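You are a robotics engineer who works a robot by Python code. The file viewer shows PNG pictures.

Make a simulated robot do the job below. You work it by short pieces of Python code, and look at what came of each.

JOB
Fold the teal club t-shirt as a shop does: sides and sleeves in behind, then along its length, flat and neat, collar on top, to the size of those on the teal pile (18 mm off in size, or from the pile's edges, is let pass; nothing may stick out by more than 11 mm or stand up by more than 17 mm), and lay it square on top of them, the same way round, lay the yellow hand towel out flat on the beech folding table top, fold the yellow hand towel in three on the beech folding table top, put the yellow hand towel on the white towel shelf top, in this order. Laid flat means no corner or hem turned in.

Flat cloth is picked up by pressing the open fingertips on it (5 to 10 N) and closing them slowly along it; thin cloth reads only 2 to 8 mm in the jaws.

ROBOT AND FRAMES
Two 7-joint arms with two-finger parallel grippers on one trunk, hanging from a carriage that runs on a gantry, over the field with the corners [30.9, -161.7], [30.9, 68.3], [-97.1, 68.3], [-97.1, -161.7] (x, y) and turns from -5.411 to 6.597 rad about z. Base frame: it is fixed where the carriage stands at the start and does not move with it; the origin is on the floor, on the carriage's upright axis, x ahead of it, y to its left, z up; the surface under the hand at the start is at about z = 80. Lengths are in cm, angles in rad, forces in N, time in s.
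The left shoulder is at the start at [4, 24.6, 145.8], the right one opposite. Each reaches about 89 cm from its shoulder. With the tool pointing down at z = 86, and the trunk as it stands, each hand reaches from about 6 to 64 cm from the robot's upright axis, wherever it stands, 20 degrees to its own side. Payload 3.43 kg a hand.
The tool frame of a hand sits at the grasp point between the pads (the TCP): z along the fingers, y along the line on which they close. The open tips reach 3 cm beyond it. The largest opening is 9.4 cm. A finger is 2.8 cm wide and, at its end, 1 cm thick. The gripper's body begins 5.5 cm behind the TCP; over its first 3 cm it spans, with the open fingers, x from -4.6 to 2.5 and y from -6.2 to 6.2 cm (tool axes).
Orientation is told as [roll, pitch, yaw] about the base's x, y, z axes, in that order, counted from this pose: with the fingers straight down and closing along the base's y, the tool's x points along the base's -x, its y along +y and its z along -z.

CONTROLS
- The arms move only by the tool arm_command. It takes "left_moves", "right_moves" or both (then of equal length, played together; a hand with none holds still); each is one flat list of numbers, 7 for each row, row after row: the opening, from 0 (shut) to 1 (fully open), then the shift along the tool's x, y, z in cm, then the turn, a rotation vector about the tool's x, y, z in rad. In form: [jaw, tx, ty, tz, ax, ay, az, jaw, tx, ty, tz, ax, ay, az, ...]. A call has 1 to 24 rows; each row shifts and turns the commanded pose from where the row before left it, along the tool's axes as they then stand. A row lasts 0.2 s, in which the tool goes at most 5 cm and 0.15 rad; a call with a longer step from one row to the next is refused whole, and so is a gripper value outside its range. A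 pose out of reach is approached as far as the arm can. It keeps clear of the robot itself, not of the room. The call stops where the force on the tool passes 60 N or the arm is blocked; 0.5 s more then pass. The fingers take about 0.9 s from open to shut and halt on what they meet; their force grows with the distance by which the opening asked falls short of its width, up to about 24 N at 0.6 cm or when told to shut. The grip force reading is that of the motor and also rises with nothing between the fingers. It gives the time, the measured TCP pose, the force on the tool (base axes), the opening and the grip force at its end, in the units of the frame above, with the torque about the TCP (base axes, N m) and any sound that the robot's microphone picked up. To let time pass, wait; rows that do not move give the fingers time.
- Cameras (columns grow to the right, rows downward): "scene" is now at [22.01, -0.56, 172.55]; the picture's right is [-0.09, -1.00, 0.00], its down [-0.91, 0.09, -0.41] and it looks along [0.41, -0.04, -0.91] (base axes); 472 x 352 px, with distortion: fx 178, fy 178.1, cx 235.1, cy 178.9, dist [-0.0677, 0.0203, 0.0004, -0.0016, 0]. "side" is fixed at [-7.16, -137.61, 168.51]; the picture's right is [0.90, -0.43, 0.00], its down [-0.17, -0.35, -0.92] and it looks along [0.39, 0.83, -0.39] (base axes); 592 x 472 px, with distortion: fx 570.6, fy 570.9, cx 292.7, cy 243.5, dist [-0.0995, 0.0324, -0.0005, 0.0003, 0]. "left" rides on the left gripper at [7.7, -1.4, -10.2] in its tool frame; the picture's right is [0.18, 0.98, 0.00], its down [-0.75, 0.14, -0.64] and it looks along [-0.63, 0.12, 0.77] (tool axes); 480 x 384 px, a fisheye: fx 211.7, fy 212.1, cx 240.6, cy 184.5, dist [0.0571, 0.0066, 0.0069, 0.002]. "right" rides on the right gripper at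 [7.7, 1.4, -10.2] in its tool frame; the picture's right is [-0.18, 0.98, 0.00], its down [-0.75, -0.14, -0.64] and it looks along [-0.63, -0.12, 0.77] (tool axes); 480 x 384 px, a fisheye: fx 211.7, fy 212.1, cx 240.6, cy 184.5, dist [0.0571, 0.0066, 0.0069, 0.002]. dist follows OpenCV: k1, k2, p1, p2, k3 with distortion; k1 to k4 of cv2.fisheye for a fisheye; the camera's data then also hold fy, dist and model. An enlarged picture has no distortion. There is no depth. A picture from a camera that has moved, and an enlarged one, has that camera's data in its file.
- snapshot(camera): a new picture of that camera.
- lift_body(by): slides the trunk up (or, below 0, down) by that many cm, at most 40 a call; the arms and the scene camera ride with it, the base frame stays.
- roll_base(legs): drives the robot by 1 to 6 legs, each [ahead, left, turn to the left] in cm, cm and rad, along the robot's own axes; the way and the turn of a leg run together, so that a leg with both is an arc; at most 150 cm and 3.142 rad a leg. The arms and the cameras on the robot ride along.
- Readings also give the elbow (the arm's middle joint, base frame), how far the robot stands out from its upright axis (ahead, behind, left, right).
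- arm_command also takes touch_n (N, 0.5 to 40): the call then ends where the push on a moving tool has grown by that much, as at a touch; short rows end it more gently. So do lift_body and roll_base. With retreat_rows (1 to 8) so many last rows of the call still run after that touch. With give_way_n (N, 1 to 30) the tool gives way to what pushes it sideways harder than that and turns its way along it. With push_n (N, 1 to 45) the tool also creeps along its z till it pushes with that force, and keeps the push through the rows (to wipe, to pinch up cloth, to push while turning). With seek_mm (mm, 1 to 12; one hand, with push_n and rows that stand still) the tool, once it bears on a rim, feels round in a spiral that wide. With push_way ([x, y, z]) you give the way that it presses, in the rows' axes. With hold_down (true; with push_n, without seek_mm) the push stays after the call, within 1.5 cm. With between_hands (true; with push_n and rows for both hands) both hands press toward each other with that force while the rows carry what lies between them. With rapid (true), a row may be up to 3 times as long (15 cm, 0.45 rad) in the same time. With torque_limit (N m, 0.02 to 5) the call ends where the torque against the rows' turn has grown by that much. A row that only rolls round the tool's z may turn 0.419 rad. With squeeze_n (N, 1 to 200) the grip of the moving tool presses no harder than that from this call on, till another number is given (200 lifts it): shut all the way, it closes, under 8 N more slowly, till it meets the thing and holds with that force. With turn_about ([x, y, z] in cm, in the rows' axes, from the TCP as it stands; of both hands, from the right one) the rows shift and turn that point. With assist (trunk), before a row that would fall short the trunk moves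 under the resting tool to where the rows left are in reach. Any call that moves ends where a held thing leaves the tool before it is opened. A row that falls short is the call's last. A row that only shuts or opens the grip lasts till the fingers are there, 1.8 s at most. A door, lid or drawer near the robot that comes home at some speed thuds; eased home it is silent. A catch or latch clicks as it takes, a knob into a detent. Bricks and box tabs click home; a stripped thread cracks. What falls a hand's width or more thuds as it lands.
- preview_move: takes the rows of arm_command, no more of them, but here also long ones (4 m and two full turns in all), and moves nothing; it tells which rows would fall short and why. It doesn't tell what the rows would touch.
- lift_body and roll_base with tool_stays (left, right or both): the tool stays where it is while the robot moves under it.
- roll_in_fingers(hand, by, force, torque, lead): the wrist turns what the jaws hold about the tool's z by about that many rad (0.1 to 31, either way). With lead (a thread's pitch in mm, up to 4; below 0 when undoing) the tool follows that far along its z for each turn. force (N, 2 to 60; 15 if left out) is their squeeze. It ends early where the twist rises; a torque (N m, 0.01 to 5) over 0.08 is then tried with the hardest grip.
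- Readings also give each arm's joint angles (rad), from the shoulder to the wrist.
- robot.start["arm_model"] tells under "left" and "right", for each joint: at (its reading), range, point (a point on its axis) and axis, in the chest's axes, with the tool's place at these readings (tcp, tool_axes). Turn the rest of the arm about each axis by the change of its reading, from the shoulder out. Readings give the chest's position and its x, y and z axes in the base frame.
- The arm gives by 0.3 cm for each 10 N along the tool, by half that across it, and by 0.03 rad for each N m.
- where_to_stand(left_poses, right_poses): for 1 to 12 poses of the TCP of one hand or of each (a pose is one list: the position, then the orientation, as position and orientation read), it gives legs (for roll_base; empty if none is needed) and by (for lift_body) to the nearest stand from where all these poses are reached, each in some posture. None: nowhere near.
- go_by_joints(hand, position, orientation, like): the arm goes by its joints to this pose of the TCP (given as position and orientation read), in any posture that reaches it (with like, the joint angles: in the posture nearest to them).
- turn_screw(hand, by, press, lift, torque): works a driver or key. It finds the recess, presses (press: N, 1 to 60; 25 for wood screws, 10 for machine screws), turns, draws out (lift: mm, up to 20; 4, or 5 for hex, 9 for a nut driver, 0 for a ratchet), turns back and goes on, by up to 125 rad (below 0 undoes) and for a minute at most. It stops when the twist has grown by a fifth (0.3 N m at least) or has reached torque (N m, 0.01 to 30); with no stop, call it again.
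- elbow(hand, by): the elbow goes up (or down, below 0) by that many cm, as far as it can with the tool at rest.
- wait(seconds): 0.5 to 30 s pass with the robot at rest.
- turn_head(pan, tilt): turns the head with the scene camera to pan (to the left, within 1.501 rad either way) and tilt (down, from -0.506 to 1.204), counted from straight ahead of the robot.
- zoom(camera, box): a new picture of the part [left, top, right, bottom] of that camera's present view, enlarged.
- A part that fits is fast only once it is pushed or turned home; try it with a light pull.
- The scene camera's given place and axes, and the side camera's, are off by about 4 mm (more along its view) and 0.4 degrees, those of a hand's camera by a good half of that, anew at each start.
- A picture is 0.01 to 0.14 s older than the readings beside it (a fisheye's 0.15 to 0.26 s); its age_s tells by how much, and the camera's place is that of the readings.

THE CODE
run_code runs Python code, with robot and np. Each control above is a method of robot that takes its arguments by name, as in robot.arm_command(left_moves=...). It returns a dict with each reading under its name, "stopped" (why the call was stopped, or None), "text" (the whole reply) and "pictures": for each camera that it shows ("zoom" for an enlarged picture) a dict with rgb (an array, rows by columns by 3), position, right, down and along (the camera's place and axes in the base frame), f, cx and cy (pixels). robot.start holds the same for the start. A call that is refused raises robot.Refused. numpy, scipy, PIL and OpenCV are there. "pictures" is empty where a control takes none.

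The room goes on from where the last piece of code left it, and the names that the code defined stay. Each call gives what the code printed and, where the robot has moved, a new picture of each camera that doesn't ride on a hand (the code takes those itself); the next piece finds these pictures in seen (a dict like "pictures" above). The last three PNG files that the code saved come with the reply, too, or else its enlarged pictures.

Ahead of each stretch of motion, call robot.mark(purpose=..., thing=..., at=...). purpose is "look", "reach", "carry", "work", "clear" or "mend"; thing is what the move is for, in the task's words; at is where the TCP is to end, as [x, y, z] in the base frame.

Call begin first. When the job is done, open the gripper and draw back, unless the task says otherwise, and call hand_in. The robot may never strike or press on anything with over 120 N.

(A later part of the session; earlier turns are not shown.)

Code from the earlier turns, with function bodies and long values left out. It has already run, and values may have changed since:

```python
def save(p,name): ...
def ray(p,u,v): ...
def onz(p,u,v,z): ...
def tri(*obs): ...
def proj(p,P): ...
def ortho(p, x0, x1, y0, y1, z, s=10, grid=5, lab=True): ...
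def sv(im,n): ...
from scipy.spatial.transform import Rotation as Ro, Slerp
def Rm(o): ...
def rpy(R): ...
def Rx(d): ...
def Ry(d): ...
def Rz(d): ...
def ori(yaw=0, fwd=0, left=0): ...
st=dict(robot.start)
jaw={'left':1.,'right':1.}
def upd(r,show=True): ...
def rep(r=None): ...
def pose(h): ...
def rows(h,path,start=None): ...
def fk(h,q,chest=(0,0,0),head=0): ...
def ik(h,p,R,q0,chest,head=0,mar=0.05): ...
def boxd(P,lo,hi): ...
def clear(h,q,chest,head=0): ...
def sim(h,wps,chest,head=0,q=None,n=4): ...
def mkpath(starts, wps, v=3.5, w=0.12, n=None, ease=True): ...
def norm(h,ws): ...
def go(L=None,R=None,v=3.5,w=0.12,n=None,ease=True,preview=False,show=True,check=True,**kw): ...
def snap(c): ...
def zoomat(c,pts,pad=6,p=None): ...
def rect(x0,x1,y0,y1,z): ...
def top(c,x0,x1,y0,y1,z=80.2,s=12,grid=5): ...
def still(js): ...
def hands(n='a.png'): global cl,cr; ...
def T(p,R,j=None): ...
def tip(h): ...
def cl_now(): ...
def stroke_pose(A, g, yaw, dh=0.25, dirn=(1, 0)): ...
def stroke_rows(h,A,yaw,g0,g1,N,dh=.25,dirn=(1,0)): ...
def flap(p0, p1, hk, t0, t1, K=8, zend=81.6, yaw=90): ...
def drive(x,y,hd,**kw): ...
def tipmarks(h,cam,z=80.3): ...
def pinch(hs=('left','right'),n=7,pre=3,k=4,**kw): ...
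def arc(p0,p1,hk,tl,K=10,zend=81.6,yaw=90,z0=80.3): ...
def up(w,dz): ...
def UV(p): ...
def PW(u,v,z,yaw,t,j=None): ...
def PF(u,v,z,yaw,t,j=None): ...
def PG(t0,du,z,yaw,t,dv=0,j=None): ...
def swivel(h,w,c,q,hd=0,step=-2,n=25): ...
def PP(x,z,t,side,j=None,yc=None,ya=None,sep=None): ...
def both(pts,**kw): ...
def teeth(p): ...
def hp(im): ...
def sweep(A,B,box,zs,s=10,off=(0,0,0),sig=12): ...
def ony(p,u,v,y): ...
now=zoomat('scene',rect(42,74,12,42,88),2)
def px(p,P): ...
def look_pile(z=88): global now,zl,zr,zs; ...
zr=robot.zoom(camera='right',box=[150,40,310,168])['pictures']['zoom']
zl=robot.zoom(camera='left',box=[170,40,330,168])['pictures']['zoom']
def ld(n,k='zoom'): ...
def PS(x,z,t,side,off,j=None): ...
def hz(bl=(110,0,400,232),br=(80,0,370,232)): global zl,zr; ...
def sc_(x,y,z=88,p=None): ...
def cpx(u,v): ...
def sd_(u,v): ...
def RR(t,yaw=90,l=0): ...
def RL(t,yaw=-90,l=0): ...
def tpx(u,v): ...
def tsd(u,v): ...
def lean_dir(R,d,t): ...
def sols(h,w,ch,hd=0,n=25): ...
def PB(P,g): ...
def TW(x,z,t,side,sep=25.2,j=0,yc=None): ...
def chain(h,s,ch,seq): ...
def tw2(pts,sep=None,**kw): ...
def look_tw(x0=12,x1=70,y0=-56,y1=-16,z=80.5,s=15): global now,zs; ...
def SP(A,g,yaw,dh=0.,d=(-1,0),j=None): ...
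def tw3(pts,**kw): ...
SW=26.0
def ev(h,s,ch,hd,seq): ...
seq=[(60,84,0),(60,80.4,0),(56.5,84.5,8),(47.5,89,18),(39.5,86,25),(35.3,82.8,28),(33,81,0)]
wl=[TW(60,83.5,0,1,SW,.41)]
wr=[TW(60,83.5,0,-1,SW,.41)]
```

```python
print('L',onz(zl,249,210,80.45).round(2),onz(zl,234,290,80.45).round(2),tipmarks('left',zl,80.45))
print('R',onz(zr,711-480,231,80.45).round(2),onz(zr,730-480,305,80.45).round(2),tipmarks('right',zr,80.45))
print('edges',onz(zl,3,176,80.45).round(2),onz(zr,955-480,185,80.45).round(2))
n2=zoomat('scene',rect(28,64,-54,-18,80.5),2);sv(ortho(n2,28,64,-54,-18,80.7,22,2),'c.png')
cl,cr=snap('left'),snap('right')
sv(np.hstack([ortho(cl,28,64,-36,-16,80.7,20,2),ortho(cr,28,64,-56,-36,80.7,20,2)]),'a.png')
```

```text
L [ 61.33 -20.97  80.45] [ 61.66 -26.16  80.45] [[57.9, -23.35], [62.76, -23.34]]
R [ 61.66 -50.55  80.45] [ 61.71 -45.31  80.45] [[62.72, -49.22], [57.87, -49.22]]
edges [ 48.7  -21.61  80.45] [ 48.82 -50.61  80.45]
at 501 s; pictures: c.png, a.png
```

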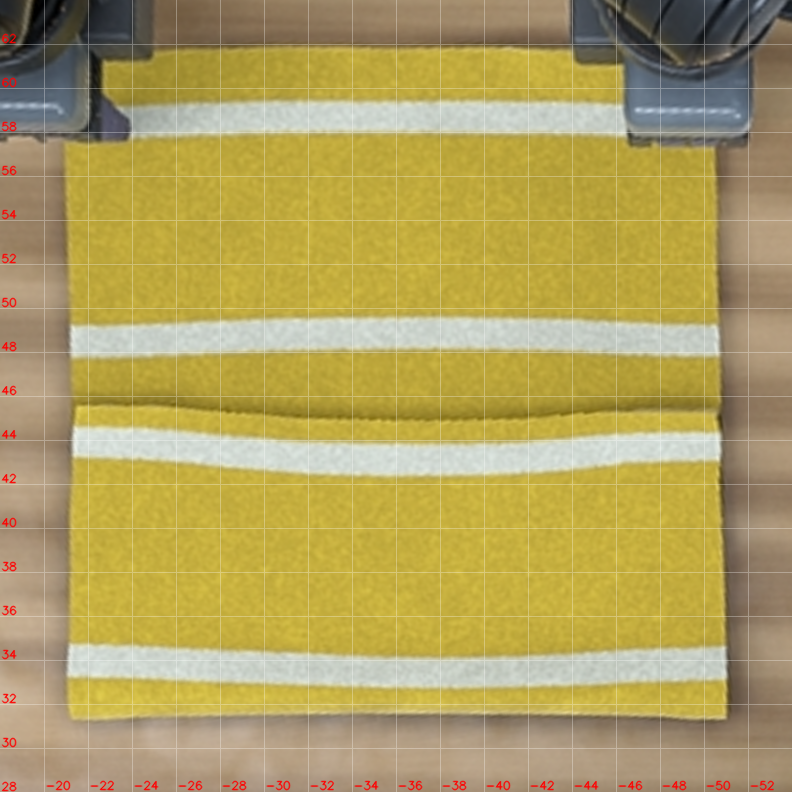

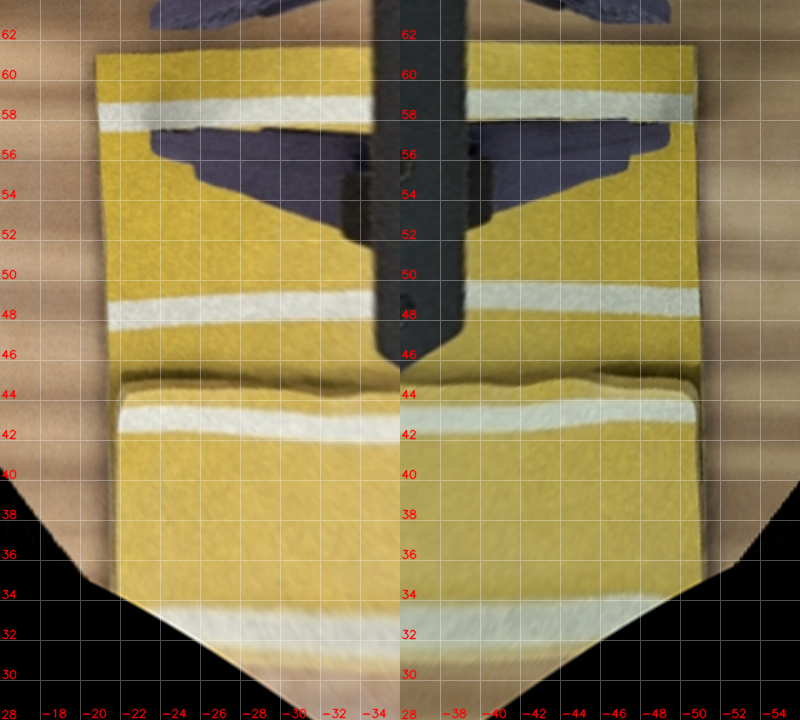

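```python
AL=np.array([57.95,-22.85,80.55]);AR=np.array([57.9,-48.7,80.55]);dF=(1,0)
robot.mark(purpose="reach",thing="yellow hand towel",at=[60.3,-35.8,83.4])
go(L=[up(SP(AL,3.9,-90,-.2,dF),2.6)],R=[up(SP(AR,3.9,90,-.2,dF),2.6)],n=2,show=False)
upd(robot.lift_body(by=-2.55),False)
print(tip('left'),tip('right'));cl_now()
ml=still([3.9/9.4]*2)+stroke_rows('left',AL,-90,3.9,1.4,5,-.15,dF)+still([0,0,0]);mr=still([3.9/9.4]*2)+stroke_rows('right',AR,90,3.9,1.4,5,-.15,dF)+still([0,0,0])
upd(robot.arm_command(left_moves=ml,right_moves=mr,push_n=7));jaw.update(left=0.,right=0.)
print(tip('left'),tip('right'))
hz(bl=(140,60,340,220),br=(140,60,340,220))
```

```text
[ 60.41103429 -22.88917288  80.50164684] [ 60.33104464 -48.78221153  80.50165734]
left clear shelf,wall,table (9.3, 7.2, 7.6) [0.885, -0.047, -2.199, 0.208, -0.77, 0.309, 0.328]
right clear shelf,wall,table (34.3, 6.8, 7.6) [0.81, 0.007, -1.693, 0.627, -0.892, -0.314, 0.829]
l p [59.59, -22.86, 83.33] o [-0.06 -0.   -1.57] F [1.6, 0.7, 5.8] w 0.48 g 24.2 el [39.7, -27.0, 129.1]
r p [59.44, -48.57, 83.29] o [0.07 0.   1.57] F [1.6, -1.2, 8.2] w 0.48 g 24.0 el [50.3, -67.6, 128.1]
t 506.1 base [17.38, -55.18, 0.282] chest [17.59, -55.02, 151.9]
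[ 59.39516824 -22.86692188  80.33634126] [ 59.22423561 -48.58565239  80.29781004]
at 506 s; pictures: scene, side, a.png
```

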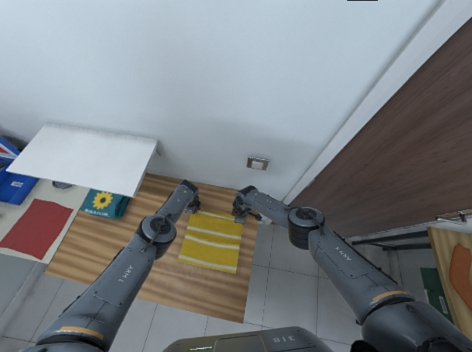

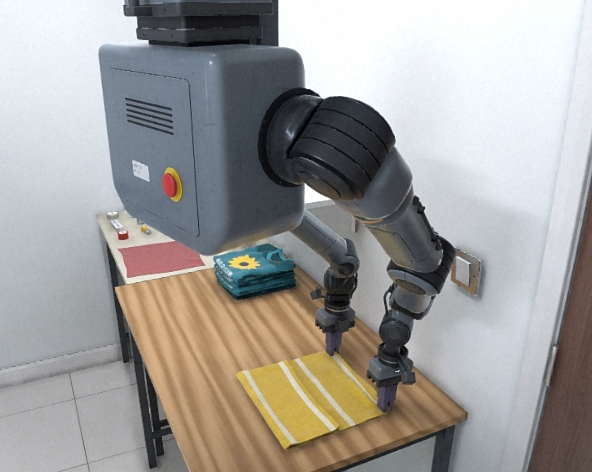

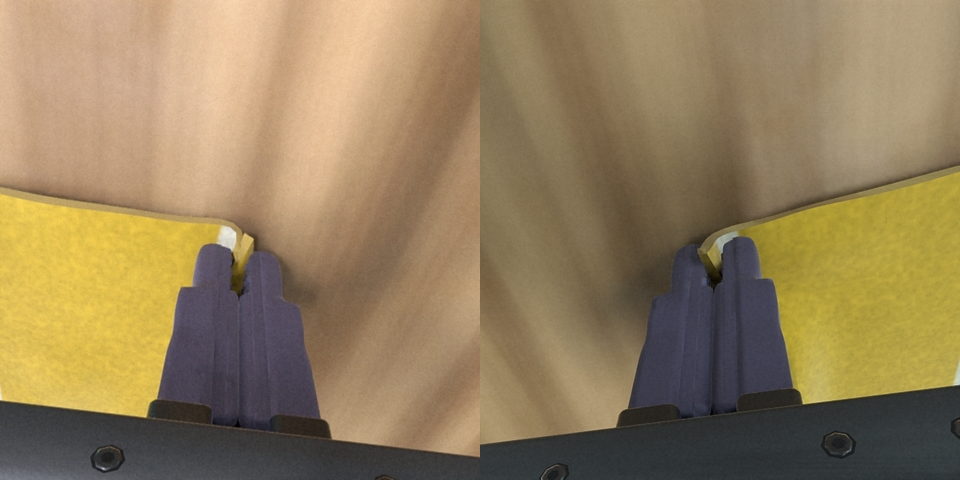

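```python
SW=25.75
pts=[(57.2,84.3,8,-35.75),(48,89,20,-35.85),(40.3,86.3,26,-35.95),(36.6,83.0,28,-36.05)]
q=np.array(st['left_joint angles']);ch=st['chest position'];hd=st['robot x, y, heading'][2]
sim('left',[TW(p[0],p[1],p[2],1,SW,0,p[3]) for p in pts],ch,hd)
YT=-35.8;e,c=ev('left',1,ch,hd,[p[:3] for p in pts]);print(e,c)
assert c>1.5
robot.mark(purpose="work",thing="yellow hand towel",at=[35.2,-36.05,85.6])
tw3(pts,v=2.2,w=.1)
cl_now()
hz(bl=(140,40,420,264),br=(60,40,340,264))
look_tw(x0=26,x1=54,s=22)
```

```text
l [ 56.8 -22.9  87.3] err 0.0/0.0 q [ 1.    0.45 -1.95  1.15 -0.66 -0.28  0.39] el [ 36. -11. 134.] clr shelf,wall,table [1.8 9.  8.4]
l [ 47.  -23.   91.8] err 0.0/0.0 q [ 0.87  0.85 -1.9   1.73 -0.32 -0.67  0.19] el [ 26.  -3. 135.] clr shelf,wall,table [ 2.1 15.2 11.7]
l [ 39.  -23.1  89. ] err 0.0/0.0 q [ 0.62  0.94 -1.93  1.77  0.18 -0.69 -0.17] el [ 19.  -2. 133.] clr shelf,wall,table [11.  26.1 10.6]
l [ 35.2 -23.2  85.6] err 0.0/0.0 q [ 0.43  0.92 -1.86  1.67  0.36 -0.61 -0.32] el [ 16.  -4. 131.] clr shelf,wall,table [21.3 33.9  7. ]
0.0 1.9
l p [34.95, -23.11, 85.51] o [ 0.48 -0.   -1.57] F [0.2, 0.1, 0.9] w 0.44 g 24.0 el [18.5, -3.5, 131.3]
r p [35.04, -48.95, 85.29] o [-0.49  0.    1.57] F [1.5, 0.0, -0.3] w 0.44 g 24.4 el [43.9, -70.6, 122.6]
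t 509.8 base [17.37, -55.18, 0.282] chest [17.54, -55.03, 151.88]
left clear shelf,wall,table (24.6, 37.2, 6.9) [0.555, 0.895, -2.044, 1.667, 0.393, -0.63, -0.229]
right clear shelf,wall,table (39.0, 24.2, 6.7) [0.572, 0.01, -2.087, 1.34, -0.7, -1.344, 1.442]
at 510 s; pictures: scene, side, a.png, c.png, b.png
```

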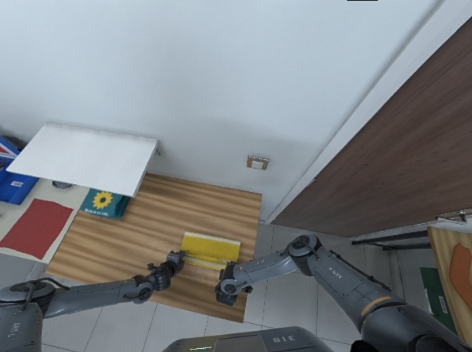

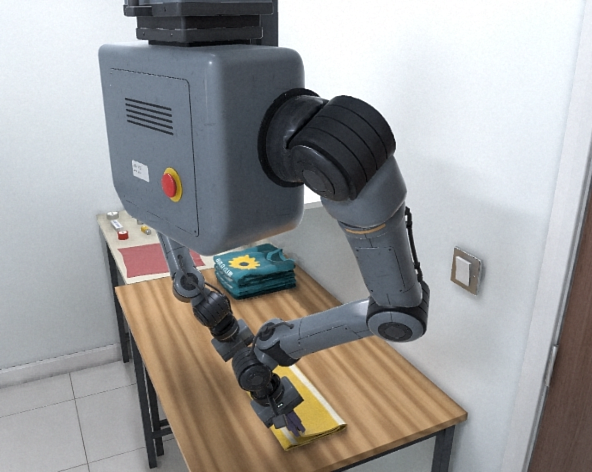

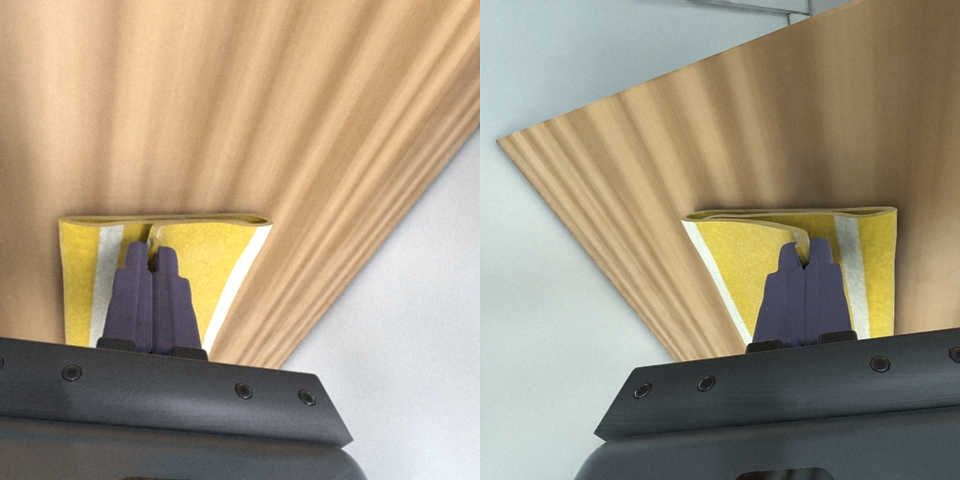

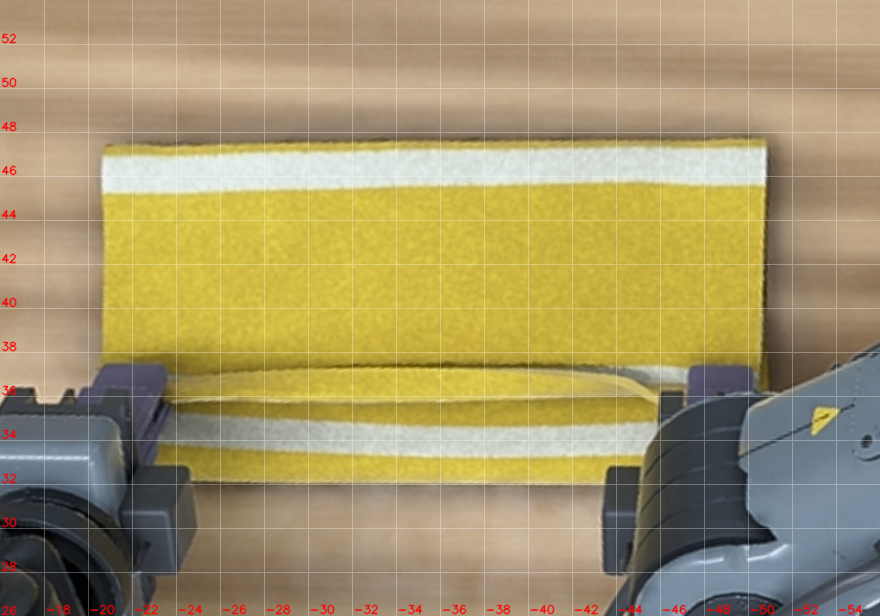

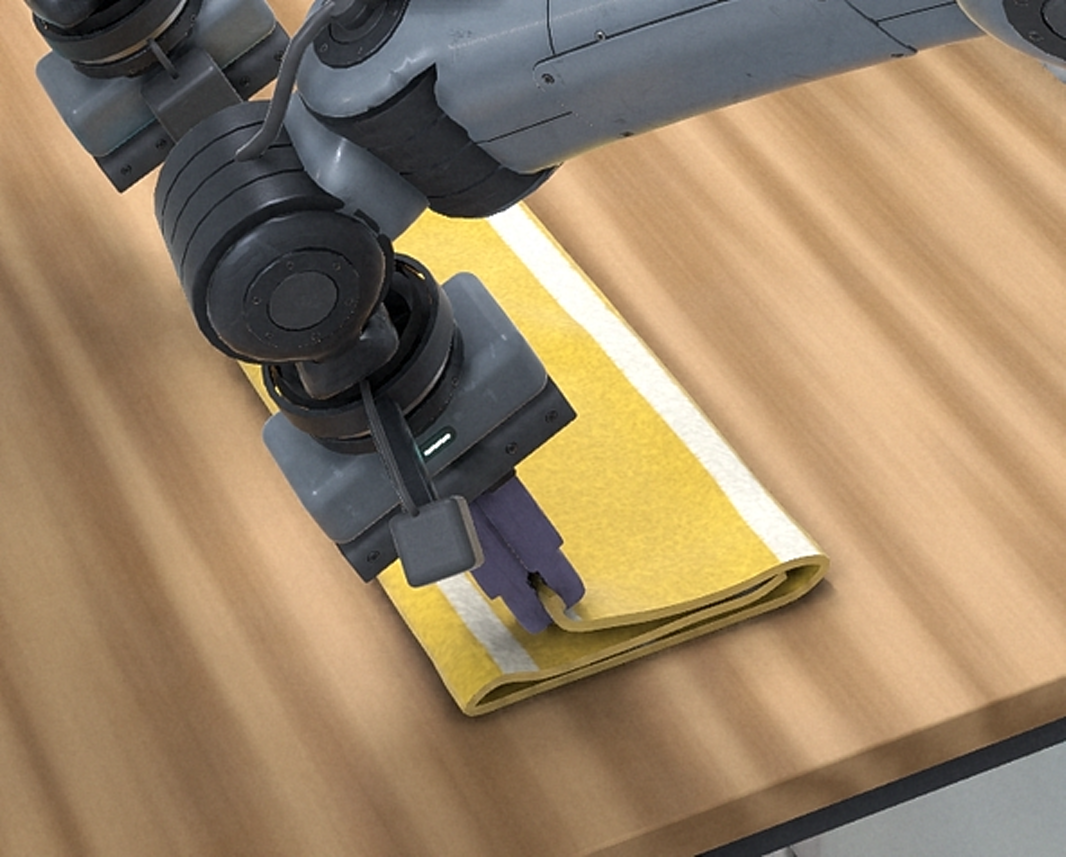

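```python
AL=np.array([36.25,-23.2,82.7]);AR=np.array([36.25,-48.95,82.7]);dB=(-1,0)
go(L=[SP(AL,.46,-90,-.55,dB,0)],R=[SP(AR,.46,90,-.55,dB,0)],n=4,show=False)
robot.mark(purpose="clear",thing="yellow hand towel",at=[33,-36.05,85.4])
ml=stroke_rows('left',AL,-90,.46,5.0,6,-.55,dB)+still([5/9.4]);mr=stroke_rows('right',AR,90,.46,5.0,6,-.55,dB)+still([5/9.4])
upd(robot.arm_command(left_moves=ml,right_moves=mr));jaw.update(left=5/9.4,right=5/9.4)
hz(bl=(140,40,420,264),br=(60,40,340,264))
look_tw(x0=26,x1=54,s=22)
```

```text
l p [32.96, -23.16, 85.41] o [ 0.1   0.   -1.57] F [0.4, 2.3, 0.5] w 5.07 g 0.1 el [21.2, -3.2, 132.3]
r p [33.07, -49.04, 85.38] o [-0.09 -0.    1.57] F [1.0, 0.0, -1.1] w 5.07 g 0.1 el [45.7, -73.8, 123.0]
t 517.8 base [17.38, -55.18, 0.282] chest [17.54, -55.03, 151.89]
at 518 s; pictures: scene, side, a.png, c.png, b.png
```

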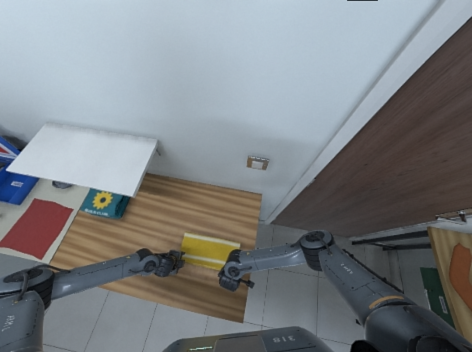

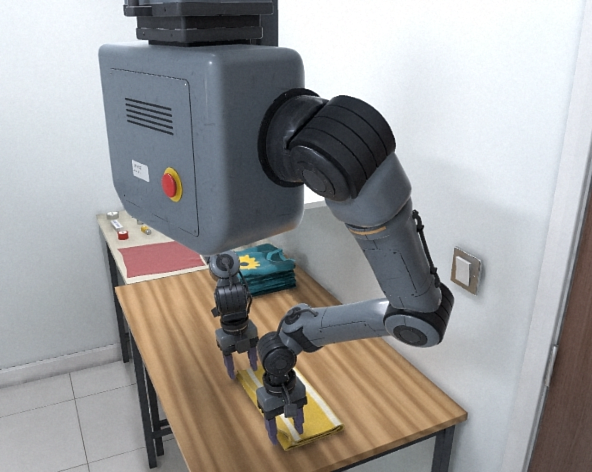

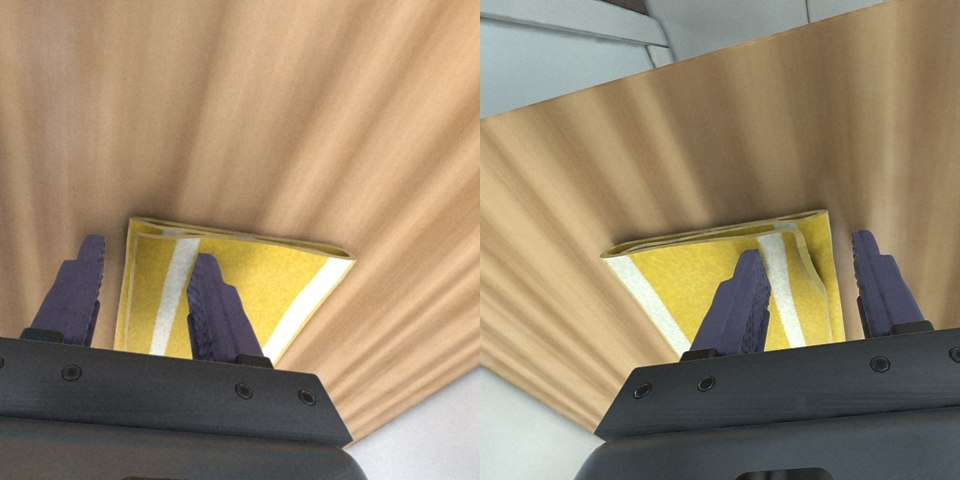

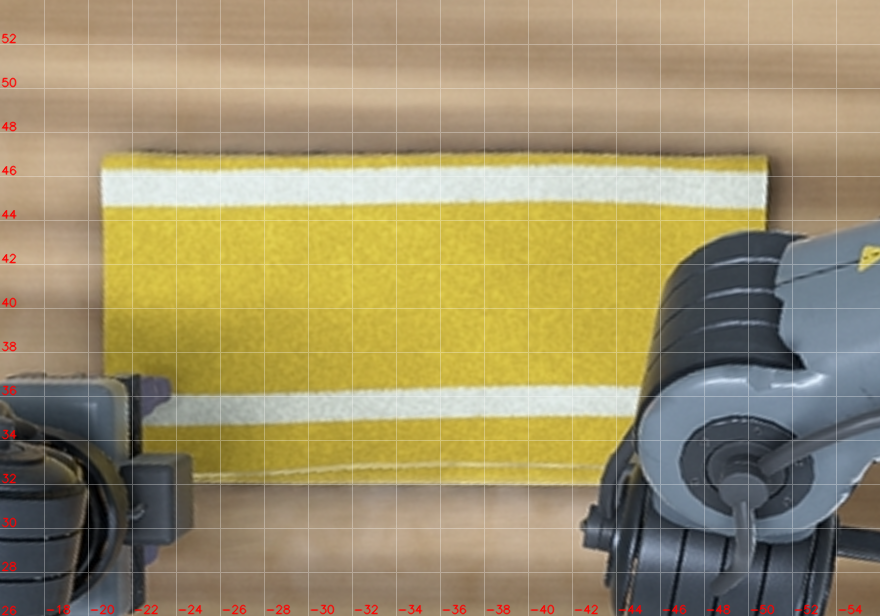

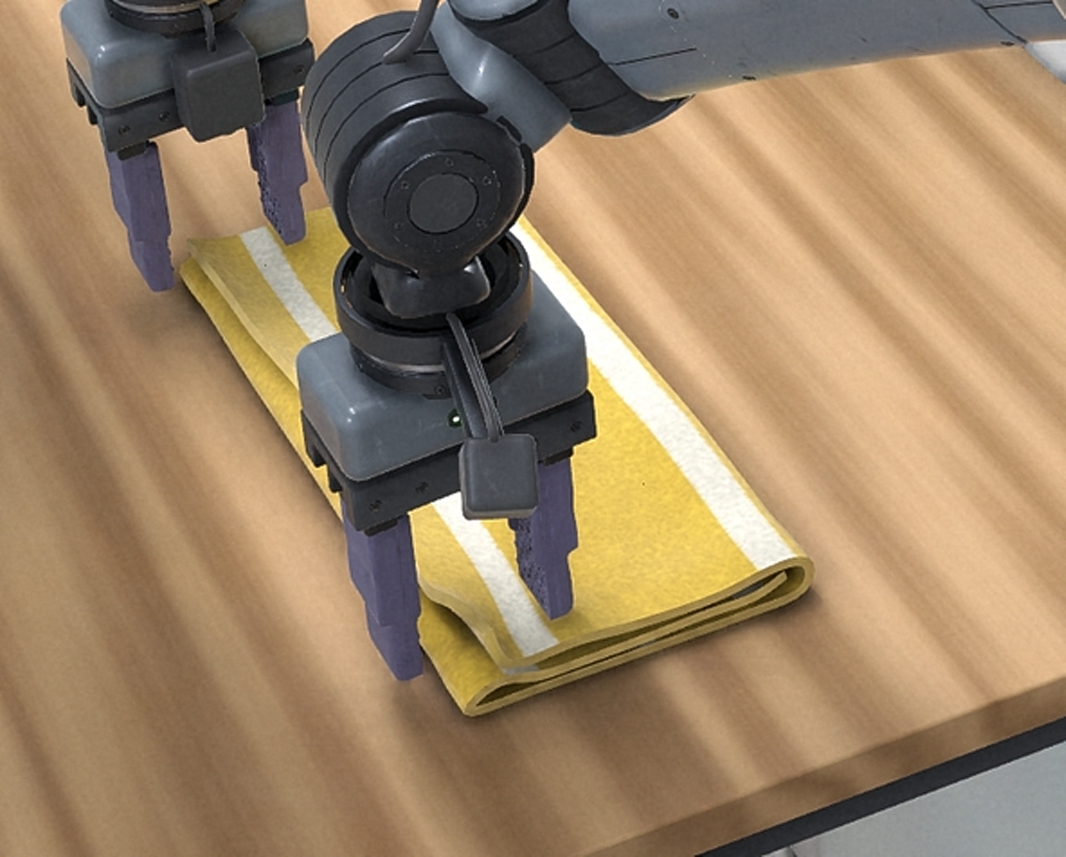

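```python
z2=zoomat('side',rect(30,38,-52,-44,80)+rect(30,38,-52,-44,84),2)
z3=robot.zoom(camera='right',box=[200,120,290,200])['pictures']['zoom']
z4=robot.zoom(camera='left',box=[190,120,280,200])['pictures']['zoom']
save(z2,'b.png');sv(np.hstack([z4['rgb'],z3['rgb']]),'a.png')
```

```text
at 518 s; pictures: b.png, a.png
```

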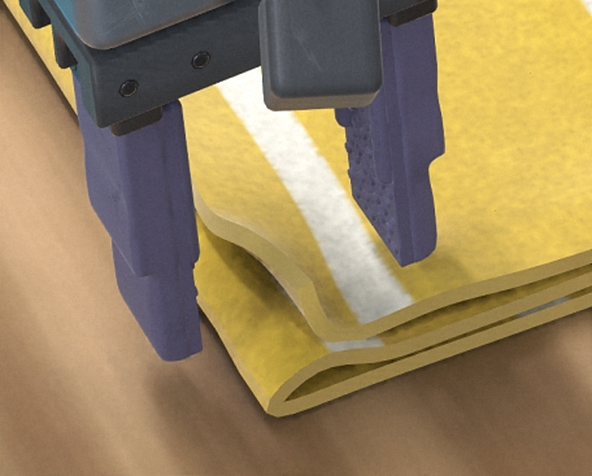

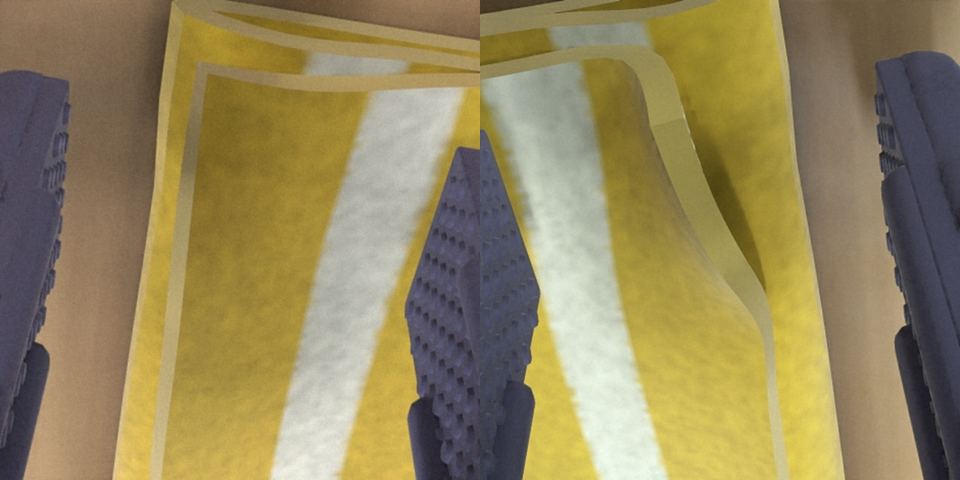

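```python
robot.mark(purpose="work",thing="yellow hand towel",at=[33.5,-49.3,84.3])
AR=np.array([36.8,-49.3,81.5])
go(R=[SP(AR+[0,0,2.8],3.6,90,-.2),SP(AR+[0,0,2.6],1.25,90,0),SP(AR,1.25,90,0)],n=7,show=False)
m=still([1.25/9.4]*2)+stroke_rows('right',AR,90,1.25,5.6,7,0.05,dB)
upd(robot.arm_command(right_moves=m,push_n=5),False);jaw['right']=5.6/9.4
print(tip('right'))
go(R=[SP(np.array([37.2,-48.4,84.0]),5.3,90,-.7)],L=[SP(np.array([37.2,-23.7,84.0]),5.3,-90,-.7)],n=4,show=False)
upd(robot.wait(seconds=1.0))
hz(bl=(140,60,380,252),br=(100,60,340,252))
look_tw(x0=26,x1=54,s=22)
```

```text
[ 33.54299431 -49.28036514  81.03066148]
l p [33.73, -23.63, 86.63] o [ 0.11  0.   -1.58] F [-1.1, 1.7, -0.9] w 5.34 g 0.0 el [21.3, -2.9, 132.7]
r p [33.69, -48.41, 86.58] o [-0.1   0.    1.57] F [1.1, 0.5, -0.3] w 5.3 g 0.1 el [45.6, -73.9, 122.8]
t 524.6 base [17.37, -55.18, 0.282] chest [17.53, -55.03, 151.84]
at 525 s; pictures: scene, side, a.png, c.png, b.png
```

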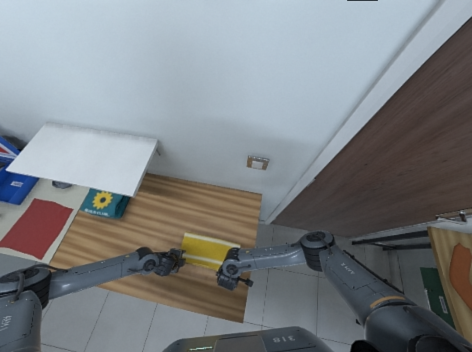

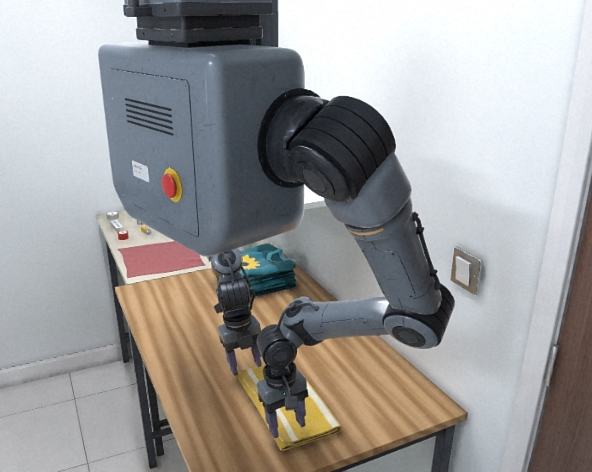

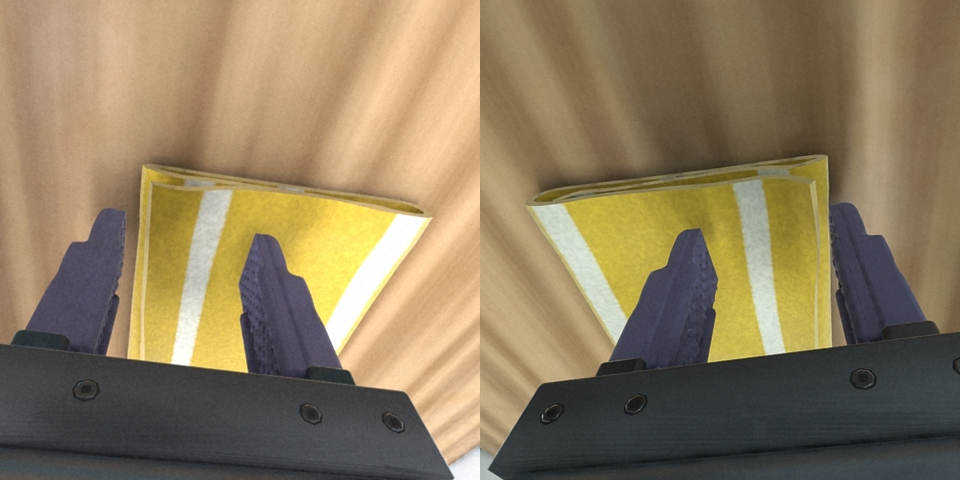

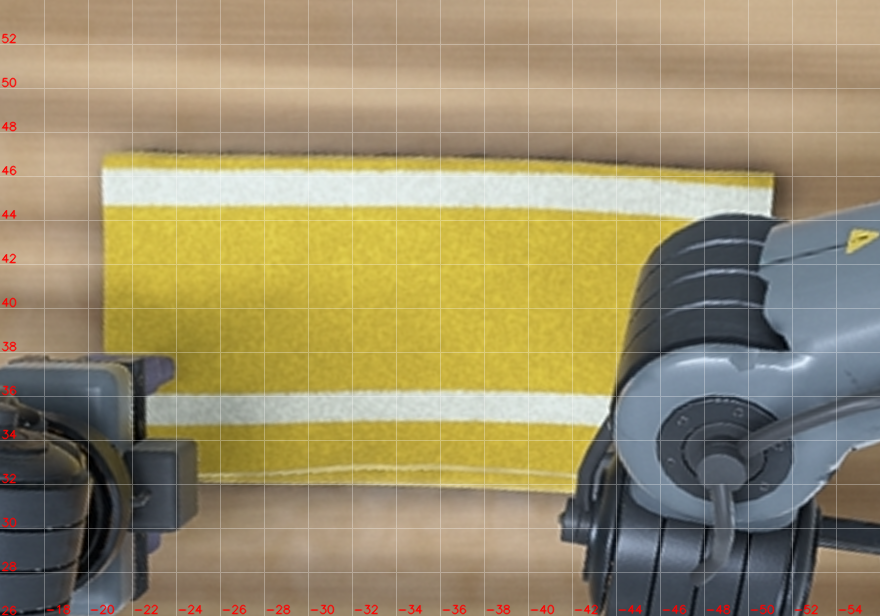

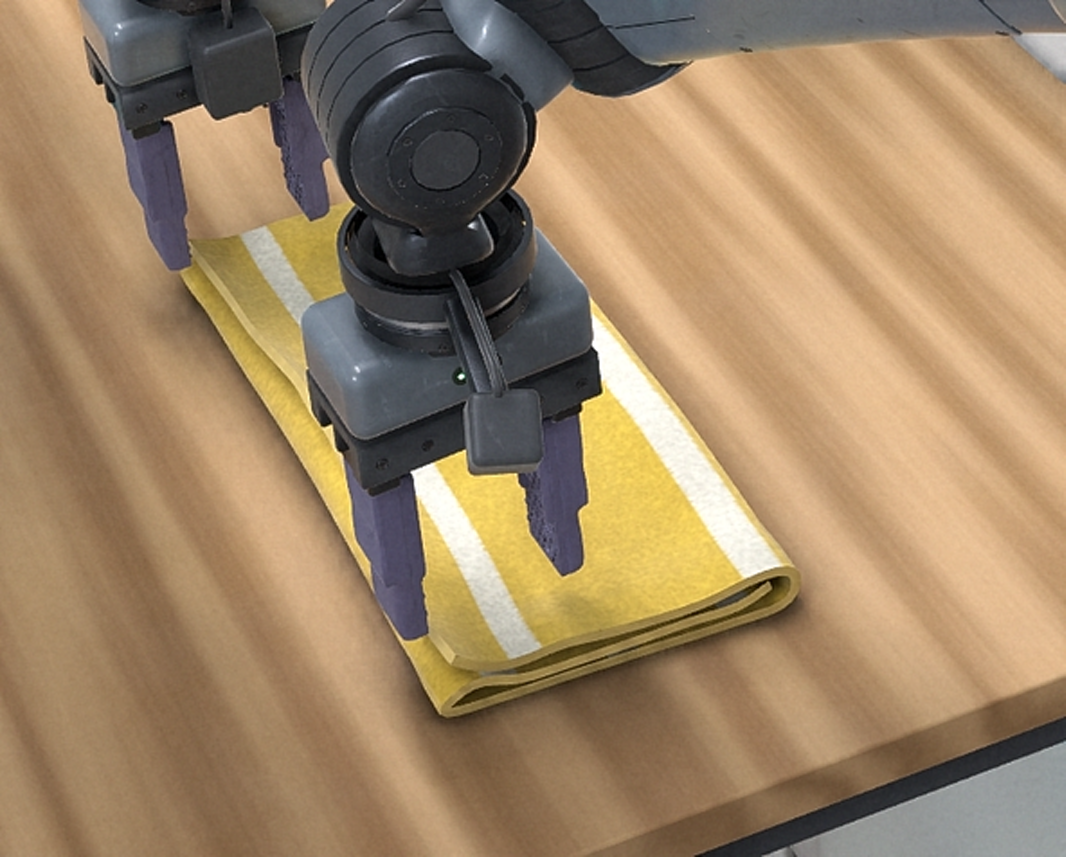

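```python
FOLDED=now
print('L',onz(zl,143,170,80.7).round(2),onz(zl,135,260,80.7).round(2),tipmarks('left',zl,80.7))
print('R',onz(zr,828-480,160,80.7).round(2),onz(zr,829-480,200,80.7).round(2),tipmarks('right',zr,80.7))
def TB(fx,z,t,side,sep,j=0,b=None):
    bx,by,hd=b if b is not None else (*st['chest position'][:2],st['robot x, y, heading'][2])
    Q=Rz(np.degrees(hd));p=np.array([bx,by,0])+Q@[fx,side*sep/2,z]
    return T(p,Q@ori(-90*side,t),j)
SW=24.6;YT=-36
ch=st['chest position'];hd=st['robot x, y, heading'][2]
qq={}
for h,s in(('left',1),('right',-1)):
    qq[h]=sim(h,[TW(36,92,5,s,SW),TW(44,110,20,s,SW),TB(45,134,45,s,SW)],ch,hd)
YT=14
for h,s in(('left',1),('right',-1)):
    sim(h,[TW(68,134,40,s,SW),TW(68.5,131,38,s,SW),TW(63,125,20,s,SW),TW(59.5,121,0,s,SW),TW(57,127,10,s,SW),TW(45,130,40,s,SW)],[10,14,154.4],0,q=qq[h])
```

```text
L [ 31.75 -21.64  80.7 ] [ 31.72 -26.56  80.7 ] [[31.44, -23.43], [38.11, -23.82]]
R [ 31.22 -50.83  80.7 ] [ 31.31 -48.96  80.7 ] [[37.99, -48.23], [31.39, -48.57]]
l [ 35.7 -23.7  95. ] err 0.0/0.0 q [ 0.69  1.   -1.65  1.96 -0.77 -0.75  0.37] el [ 20.  -1. 135.] clr shelf,wall,table [11.6 32.9 12.5]
l [ 43.  -23.7 112.8] err 0.0/0.0 q [ 0.88  1.13 -1.38  2.37 -1.17 -0.76  0.73] el [ 20.   2. 141.] clr shelf,wall,table [10.  27.9 22.9]
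l [ 55.3 -31.3 136.1] err 0.0/1.3 q [ 2.16  0.43 -1.95  2.46 -1.42 -0.47  2.03] el [ 37. -12. 169.] clr shelf,wall,table [11.9 19.  40.2]
r [ 35.7 -48.3  95. ] err 0.0/0.0 q [ 0.61  0.15 -1.66  1.65 -1.42 -1.05  1.76] el [ 47. -74. 124.] clr shelf,wall,table [32.  20.9 12.4]
r [ 43.  -48.3 112.8] err 0.0/0.0 q [ 1.6  -0.22 -2.1   2.14 -1.42 -0.43  2.68] el [ 57. -59. 151.] clr shelf,wall,table [31.  11.3 22.9]
r [ 62.1 -54.9 136.1] err 0.0/0.0 q [ 2.16  0.43 -1.95  2.46 -1.42 -0.47  2.03] el [ 58. -81. 169.] clr shelf,wall,table [35.3 10.2 40.3]
l [ 66.1  26.3 136.3] err 0.0/0.0 q [ 1.91  0.54 -1.86  1.96 -1.24 -0.47  1.39] el [ 43.  53. 164.] clr shelf,wall,table [15.9  7.9 56.1]
l [ 66.7  26.3 133.4] err 0.0/0.0 q [ 1.75  0.56 -1.75  1.9  -1.28 -0.53  1.31] el [ 44.  54. 159.] clr shelf,wall,table [13.2  7.  53.4]
l [ 62.   26.3 127.8] err 0.0/0.0 q [ 1.6   0.54 -1.64  1.84 -1.42 -0.33  1.29] el [ 45.  53. 155.] clr shelf,wall,table [10.   7.5 50.2]
l [ 59.5  26.3 124. ] err 0.0/0.0 q [ 1.61  0.46 -1.74  1.64 -1.42  0.02  1.18] el [ 46.  51. 155.] clr shelf,wall,table [ 8.   8.4 48.2]
l [ 56.5  26.3 130. ] err 0.0/0.0 q [ 1.76  0.54 -1.74  1.96 -1.42 -0.05  1.41] el [ 44.  53. 160.] clr shelf,wall,table [ 9.3  9.5 49.5]
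l [ 43.1  26.3 132.3] err 5.6/5.6 q [ 2.08  0.09 -2.05  2.46 -1.42 -0.42  2.38] el [ 44.  39. 170.] clr shelf,wall,table [13.5 17.4 50.8]
r [ 66.1   1.7 136.3] err 0.0/0.0 q [ 1.91  0.54 -1.86  1.96 -1.24 -0.47  1.39] el [ 43. -25. 164.] clr shelf,wall,table [15.9  7.9 56.1]
r [ 66.7   1.7 133.4] err 0.0/0.0 q [ 1.75  0.56 -1.75  1.9  -1.28 -0.53  1.31] el [ 44. -26. 159.] clr shelf,wall,table [13.2  7.  53.4]
r [ 62.    1.7 127.8] err 0.0/0.0 q [ 1.6   0.54 -1.64  1.84 -1.42 -0.33  1.29] el [ 45. -25. 155.] clr shelf,wall,table [10.   7.5 50.2]
r [ 59.5   1.7 124. ] err 0.0/0.0 q [ 1.61  0.46 -1.74  1.64 -1.42  0.02  1.18] el [ 46. -23. 155.] clr shelf,wall,table [ 8.   8.4 48.2]
r [ 56.5   1.7 130. ] err 0.0/0.0 q [ 1.76  0.54 -1.74  1.96 -1.42 -0.05  1.41] el [ 44. -25. 160.] clr shelf,wall,table [ 9.3  9.5 49.5]
r [ 43.1   1.7 132.3] err 5.6/5.6 q [ 2.08  0.09 -2.05  2.46 -1.42 -0.42  2.38] el [ 44. -11. 170.] clr shelf,wall,table [13.5 17.4 50.8]
at 525 s; pictures: none, as the robot has not moved
```

```python
robot.mark(purpose="reach",thing="yellow hand towel",at=[33.4,-36.1,83.6])
AL=np.array([37.1,-24.1,81.15]);AR=np.array([36.45,-48.1,81.15])
go(L=[SP(AL,5.3,-91.5,-.75)],R=[SP(AR,5.3,88.5,-.75)],n=4,show=False)
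ml=still([5.3/9.4]*2)+stroke_rows('left',AL,-91.5,5.3,2.2,6,-.55,dB)+still([0,0,0]);mr=still([5.3/9.4]*2)+stroke_rows('right',AR,88.5,5.3,2.2,6,-.55,dB)+still([0,0,0])
r=upd(robot.arm_command(left_moves=ml,right_moves=mr,push_n=7));jaw.update(left=0.,right=0.)
print(tip('left'),tip('right'))
hz(bl=(140,60,340,220),br=(140,60,340,220))
save(zoomat('side',rect(30,48,-52,-40,80)+rect(30,48,-52,-40,85),2),'b.png')
```

```text
l p [34.77, -24.2, 83.79] o [ 0.2 -0.  -1.6] F [-2.9, 0.4, 7.8] w 1.05 g 21.6 el [21.19, -4.2, 131.0]
r p [34.15, -47.92, 83.91] o [-0.21 -0.    1.54] F [-0.4, 1.0, 7.1] w 0.99 g 20.6 el [44.5, -72.4, 122.5]
t 530.1 base [17.37, -55.18, 0.282] chest [17.52, -55.01, 151.84]
[ 35.37129555 -24.23045975  80.8510349 ] [ 34.76366143 -47.92702109  80.97344243]
at 530 s; pictures: scene, side, a.png, b.png
```

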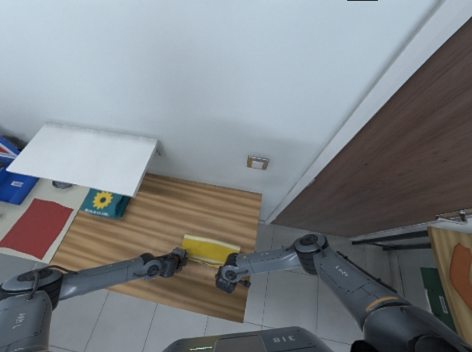

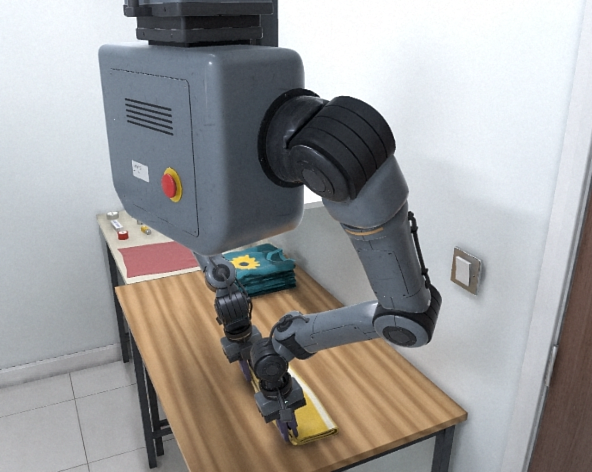

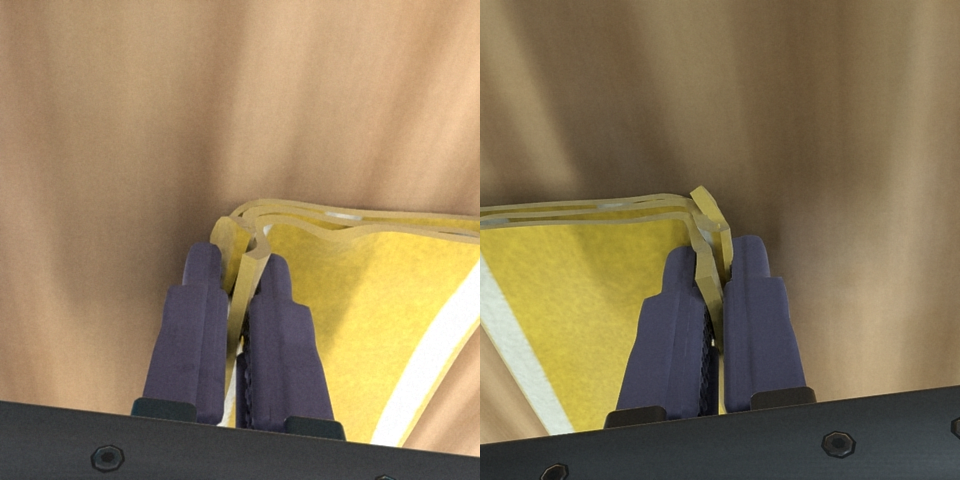

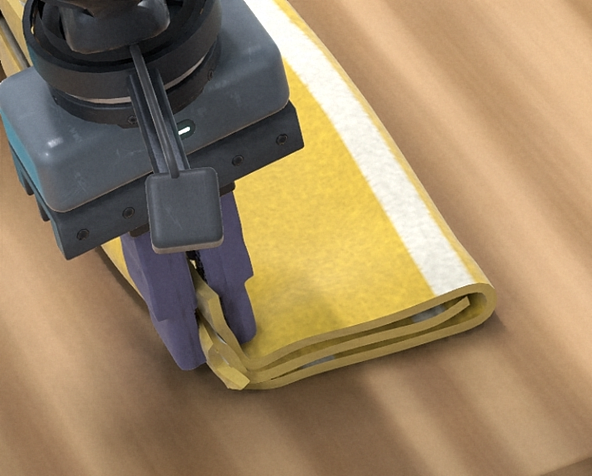

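```python
SW=float(np.linalg.norm((tip('left')-tip('right'))[:2]));print(SW)
wl=[T((37.5,-24.3,85),ori(-91.5,12),0),T((42,-27,93),ori(-86,14),0),TB(32,103,16,1,SW)]
wr=[T((36.9,-48,85),ori(88.5,12),0),T((43.7,-50.6,93),ori(94,14),0),TB(32,103,16,-1,SW)]
robot.mark(purpose="carry",thing="yellow hand towel",at=[47.5,-46.3,106])
go(L=wl,R=wr,v=2.6,w=.1)
upd(robot.lift_body(by=min(2.6,st['trunk travel left (down, up)'][1]-.1)),False)
hz(bl=(120,40,380,248),br=(100,40,360,248))
c=(tip('left')+tip('right'))/2
save(zoomat('side',rect(c[0]-8,c[0]+10,c[1]-16,c[1]+16,c[2]-14)+rect(c[0]-8,c[0]+10,c[1]-16,c[1]+16,c[2]+4),2),'b.png');rep()
```

```text
23.70435062347912
l p [44.34, -35.0, 105.61] o [ 0.28  0.   -1.28] F [-0.2, 0.7, 1.5] w 0.78 g 20.7 el [33.9, -8.5, 134.2]
r p [50.82, -57.85, 105.63] o [-0.28  0.    1.85] F [-0.1, 0.5, -0.6] w 0.82 g 15.9 el [58.5, -84.3, 138.1]
t 533.5 base [17.37, -55.18, 0.282] chest [17.53, -55.03, 151.85]
l p [44.31, -35.0, 108.22] o [ 0.28  0.   -1.28] F [0.1, 0.5, 0.0] w 0.78 g 20.6 el [33.8, -8.5, 136.8]
r p [50.8, -57.86, 108.24] o [-0.28  0.    1.85] F [0.5, 0.8, -2.1] w 0.82 g 16.3 el [58.5, -84.3, 140.7]
t 534.6 base [17.37, -55.18, 0.282] chest [17.53, -55.03, 154.55]
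at 536 s; pictures: scene, side, a.png, b.png
```

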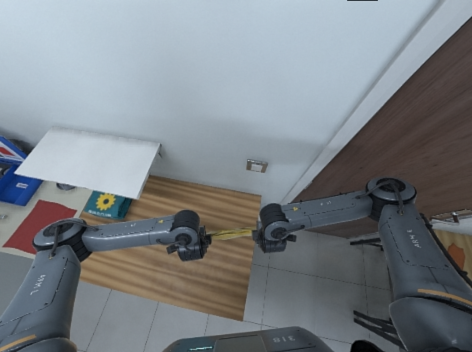

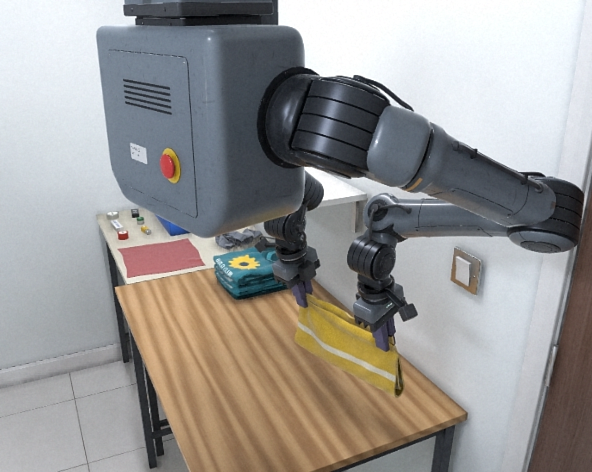

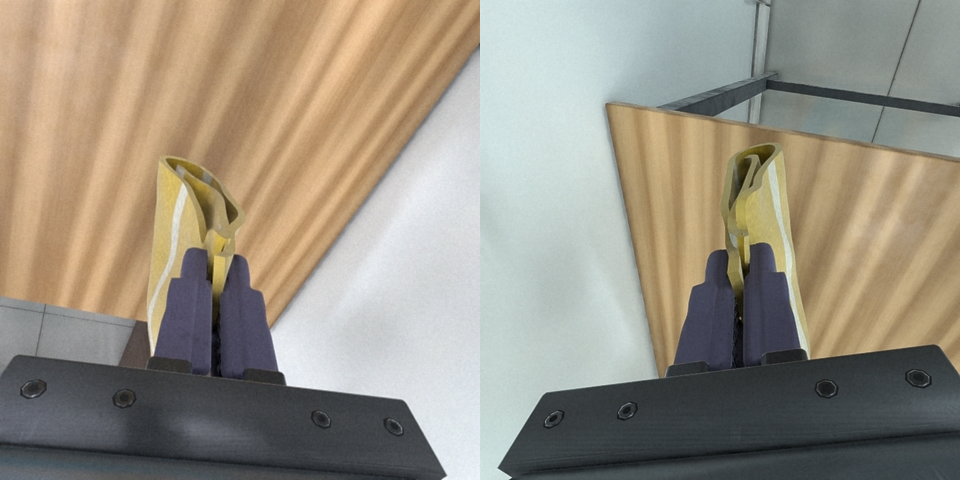

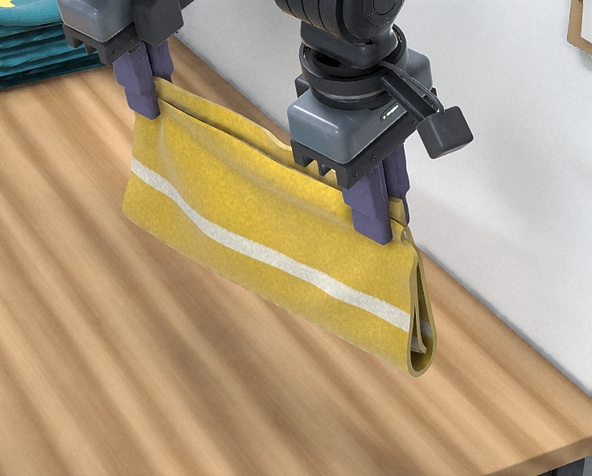

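```python
robot.mark(purpose="carry",thing="yellow hand towel",at=[29.2,14,108.2])
drive(-2,14,0.0)
YT=14
pts=[(39,120,34),(46.5,134,55),(58,136.5,48),(68,134.3,40)]
tw2(pts,preview=True,v=3.2,w=.12)
sh=zoomat('scene',rect(49,77,-12,45,120),2);sv(ortho(sh,48,78,-13,46,120,14,5),'c.png')
```

```text
l p [29.95, 26.8, 108.18] o [ 0.28  0.   -1.58] F [0.7, 1.3, 0.1] w 0.78 g 20.7 el [27.5, 55.3, 136.8]
r p [29.63, 3.02, 108.27] o [-0.28  0.    1.56] F [1.5, 0.4, 0.2] w 0.82 g 16.1 el [29.4, -24.5, 140.7]
t 539.9 base [-1.46, 15.39, -0.017] chest [-1.44, 15.3, 154.55]
PREVIEW 19 every row is in reach
at 540 s; pictures: scene, side, c.png
```

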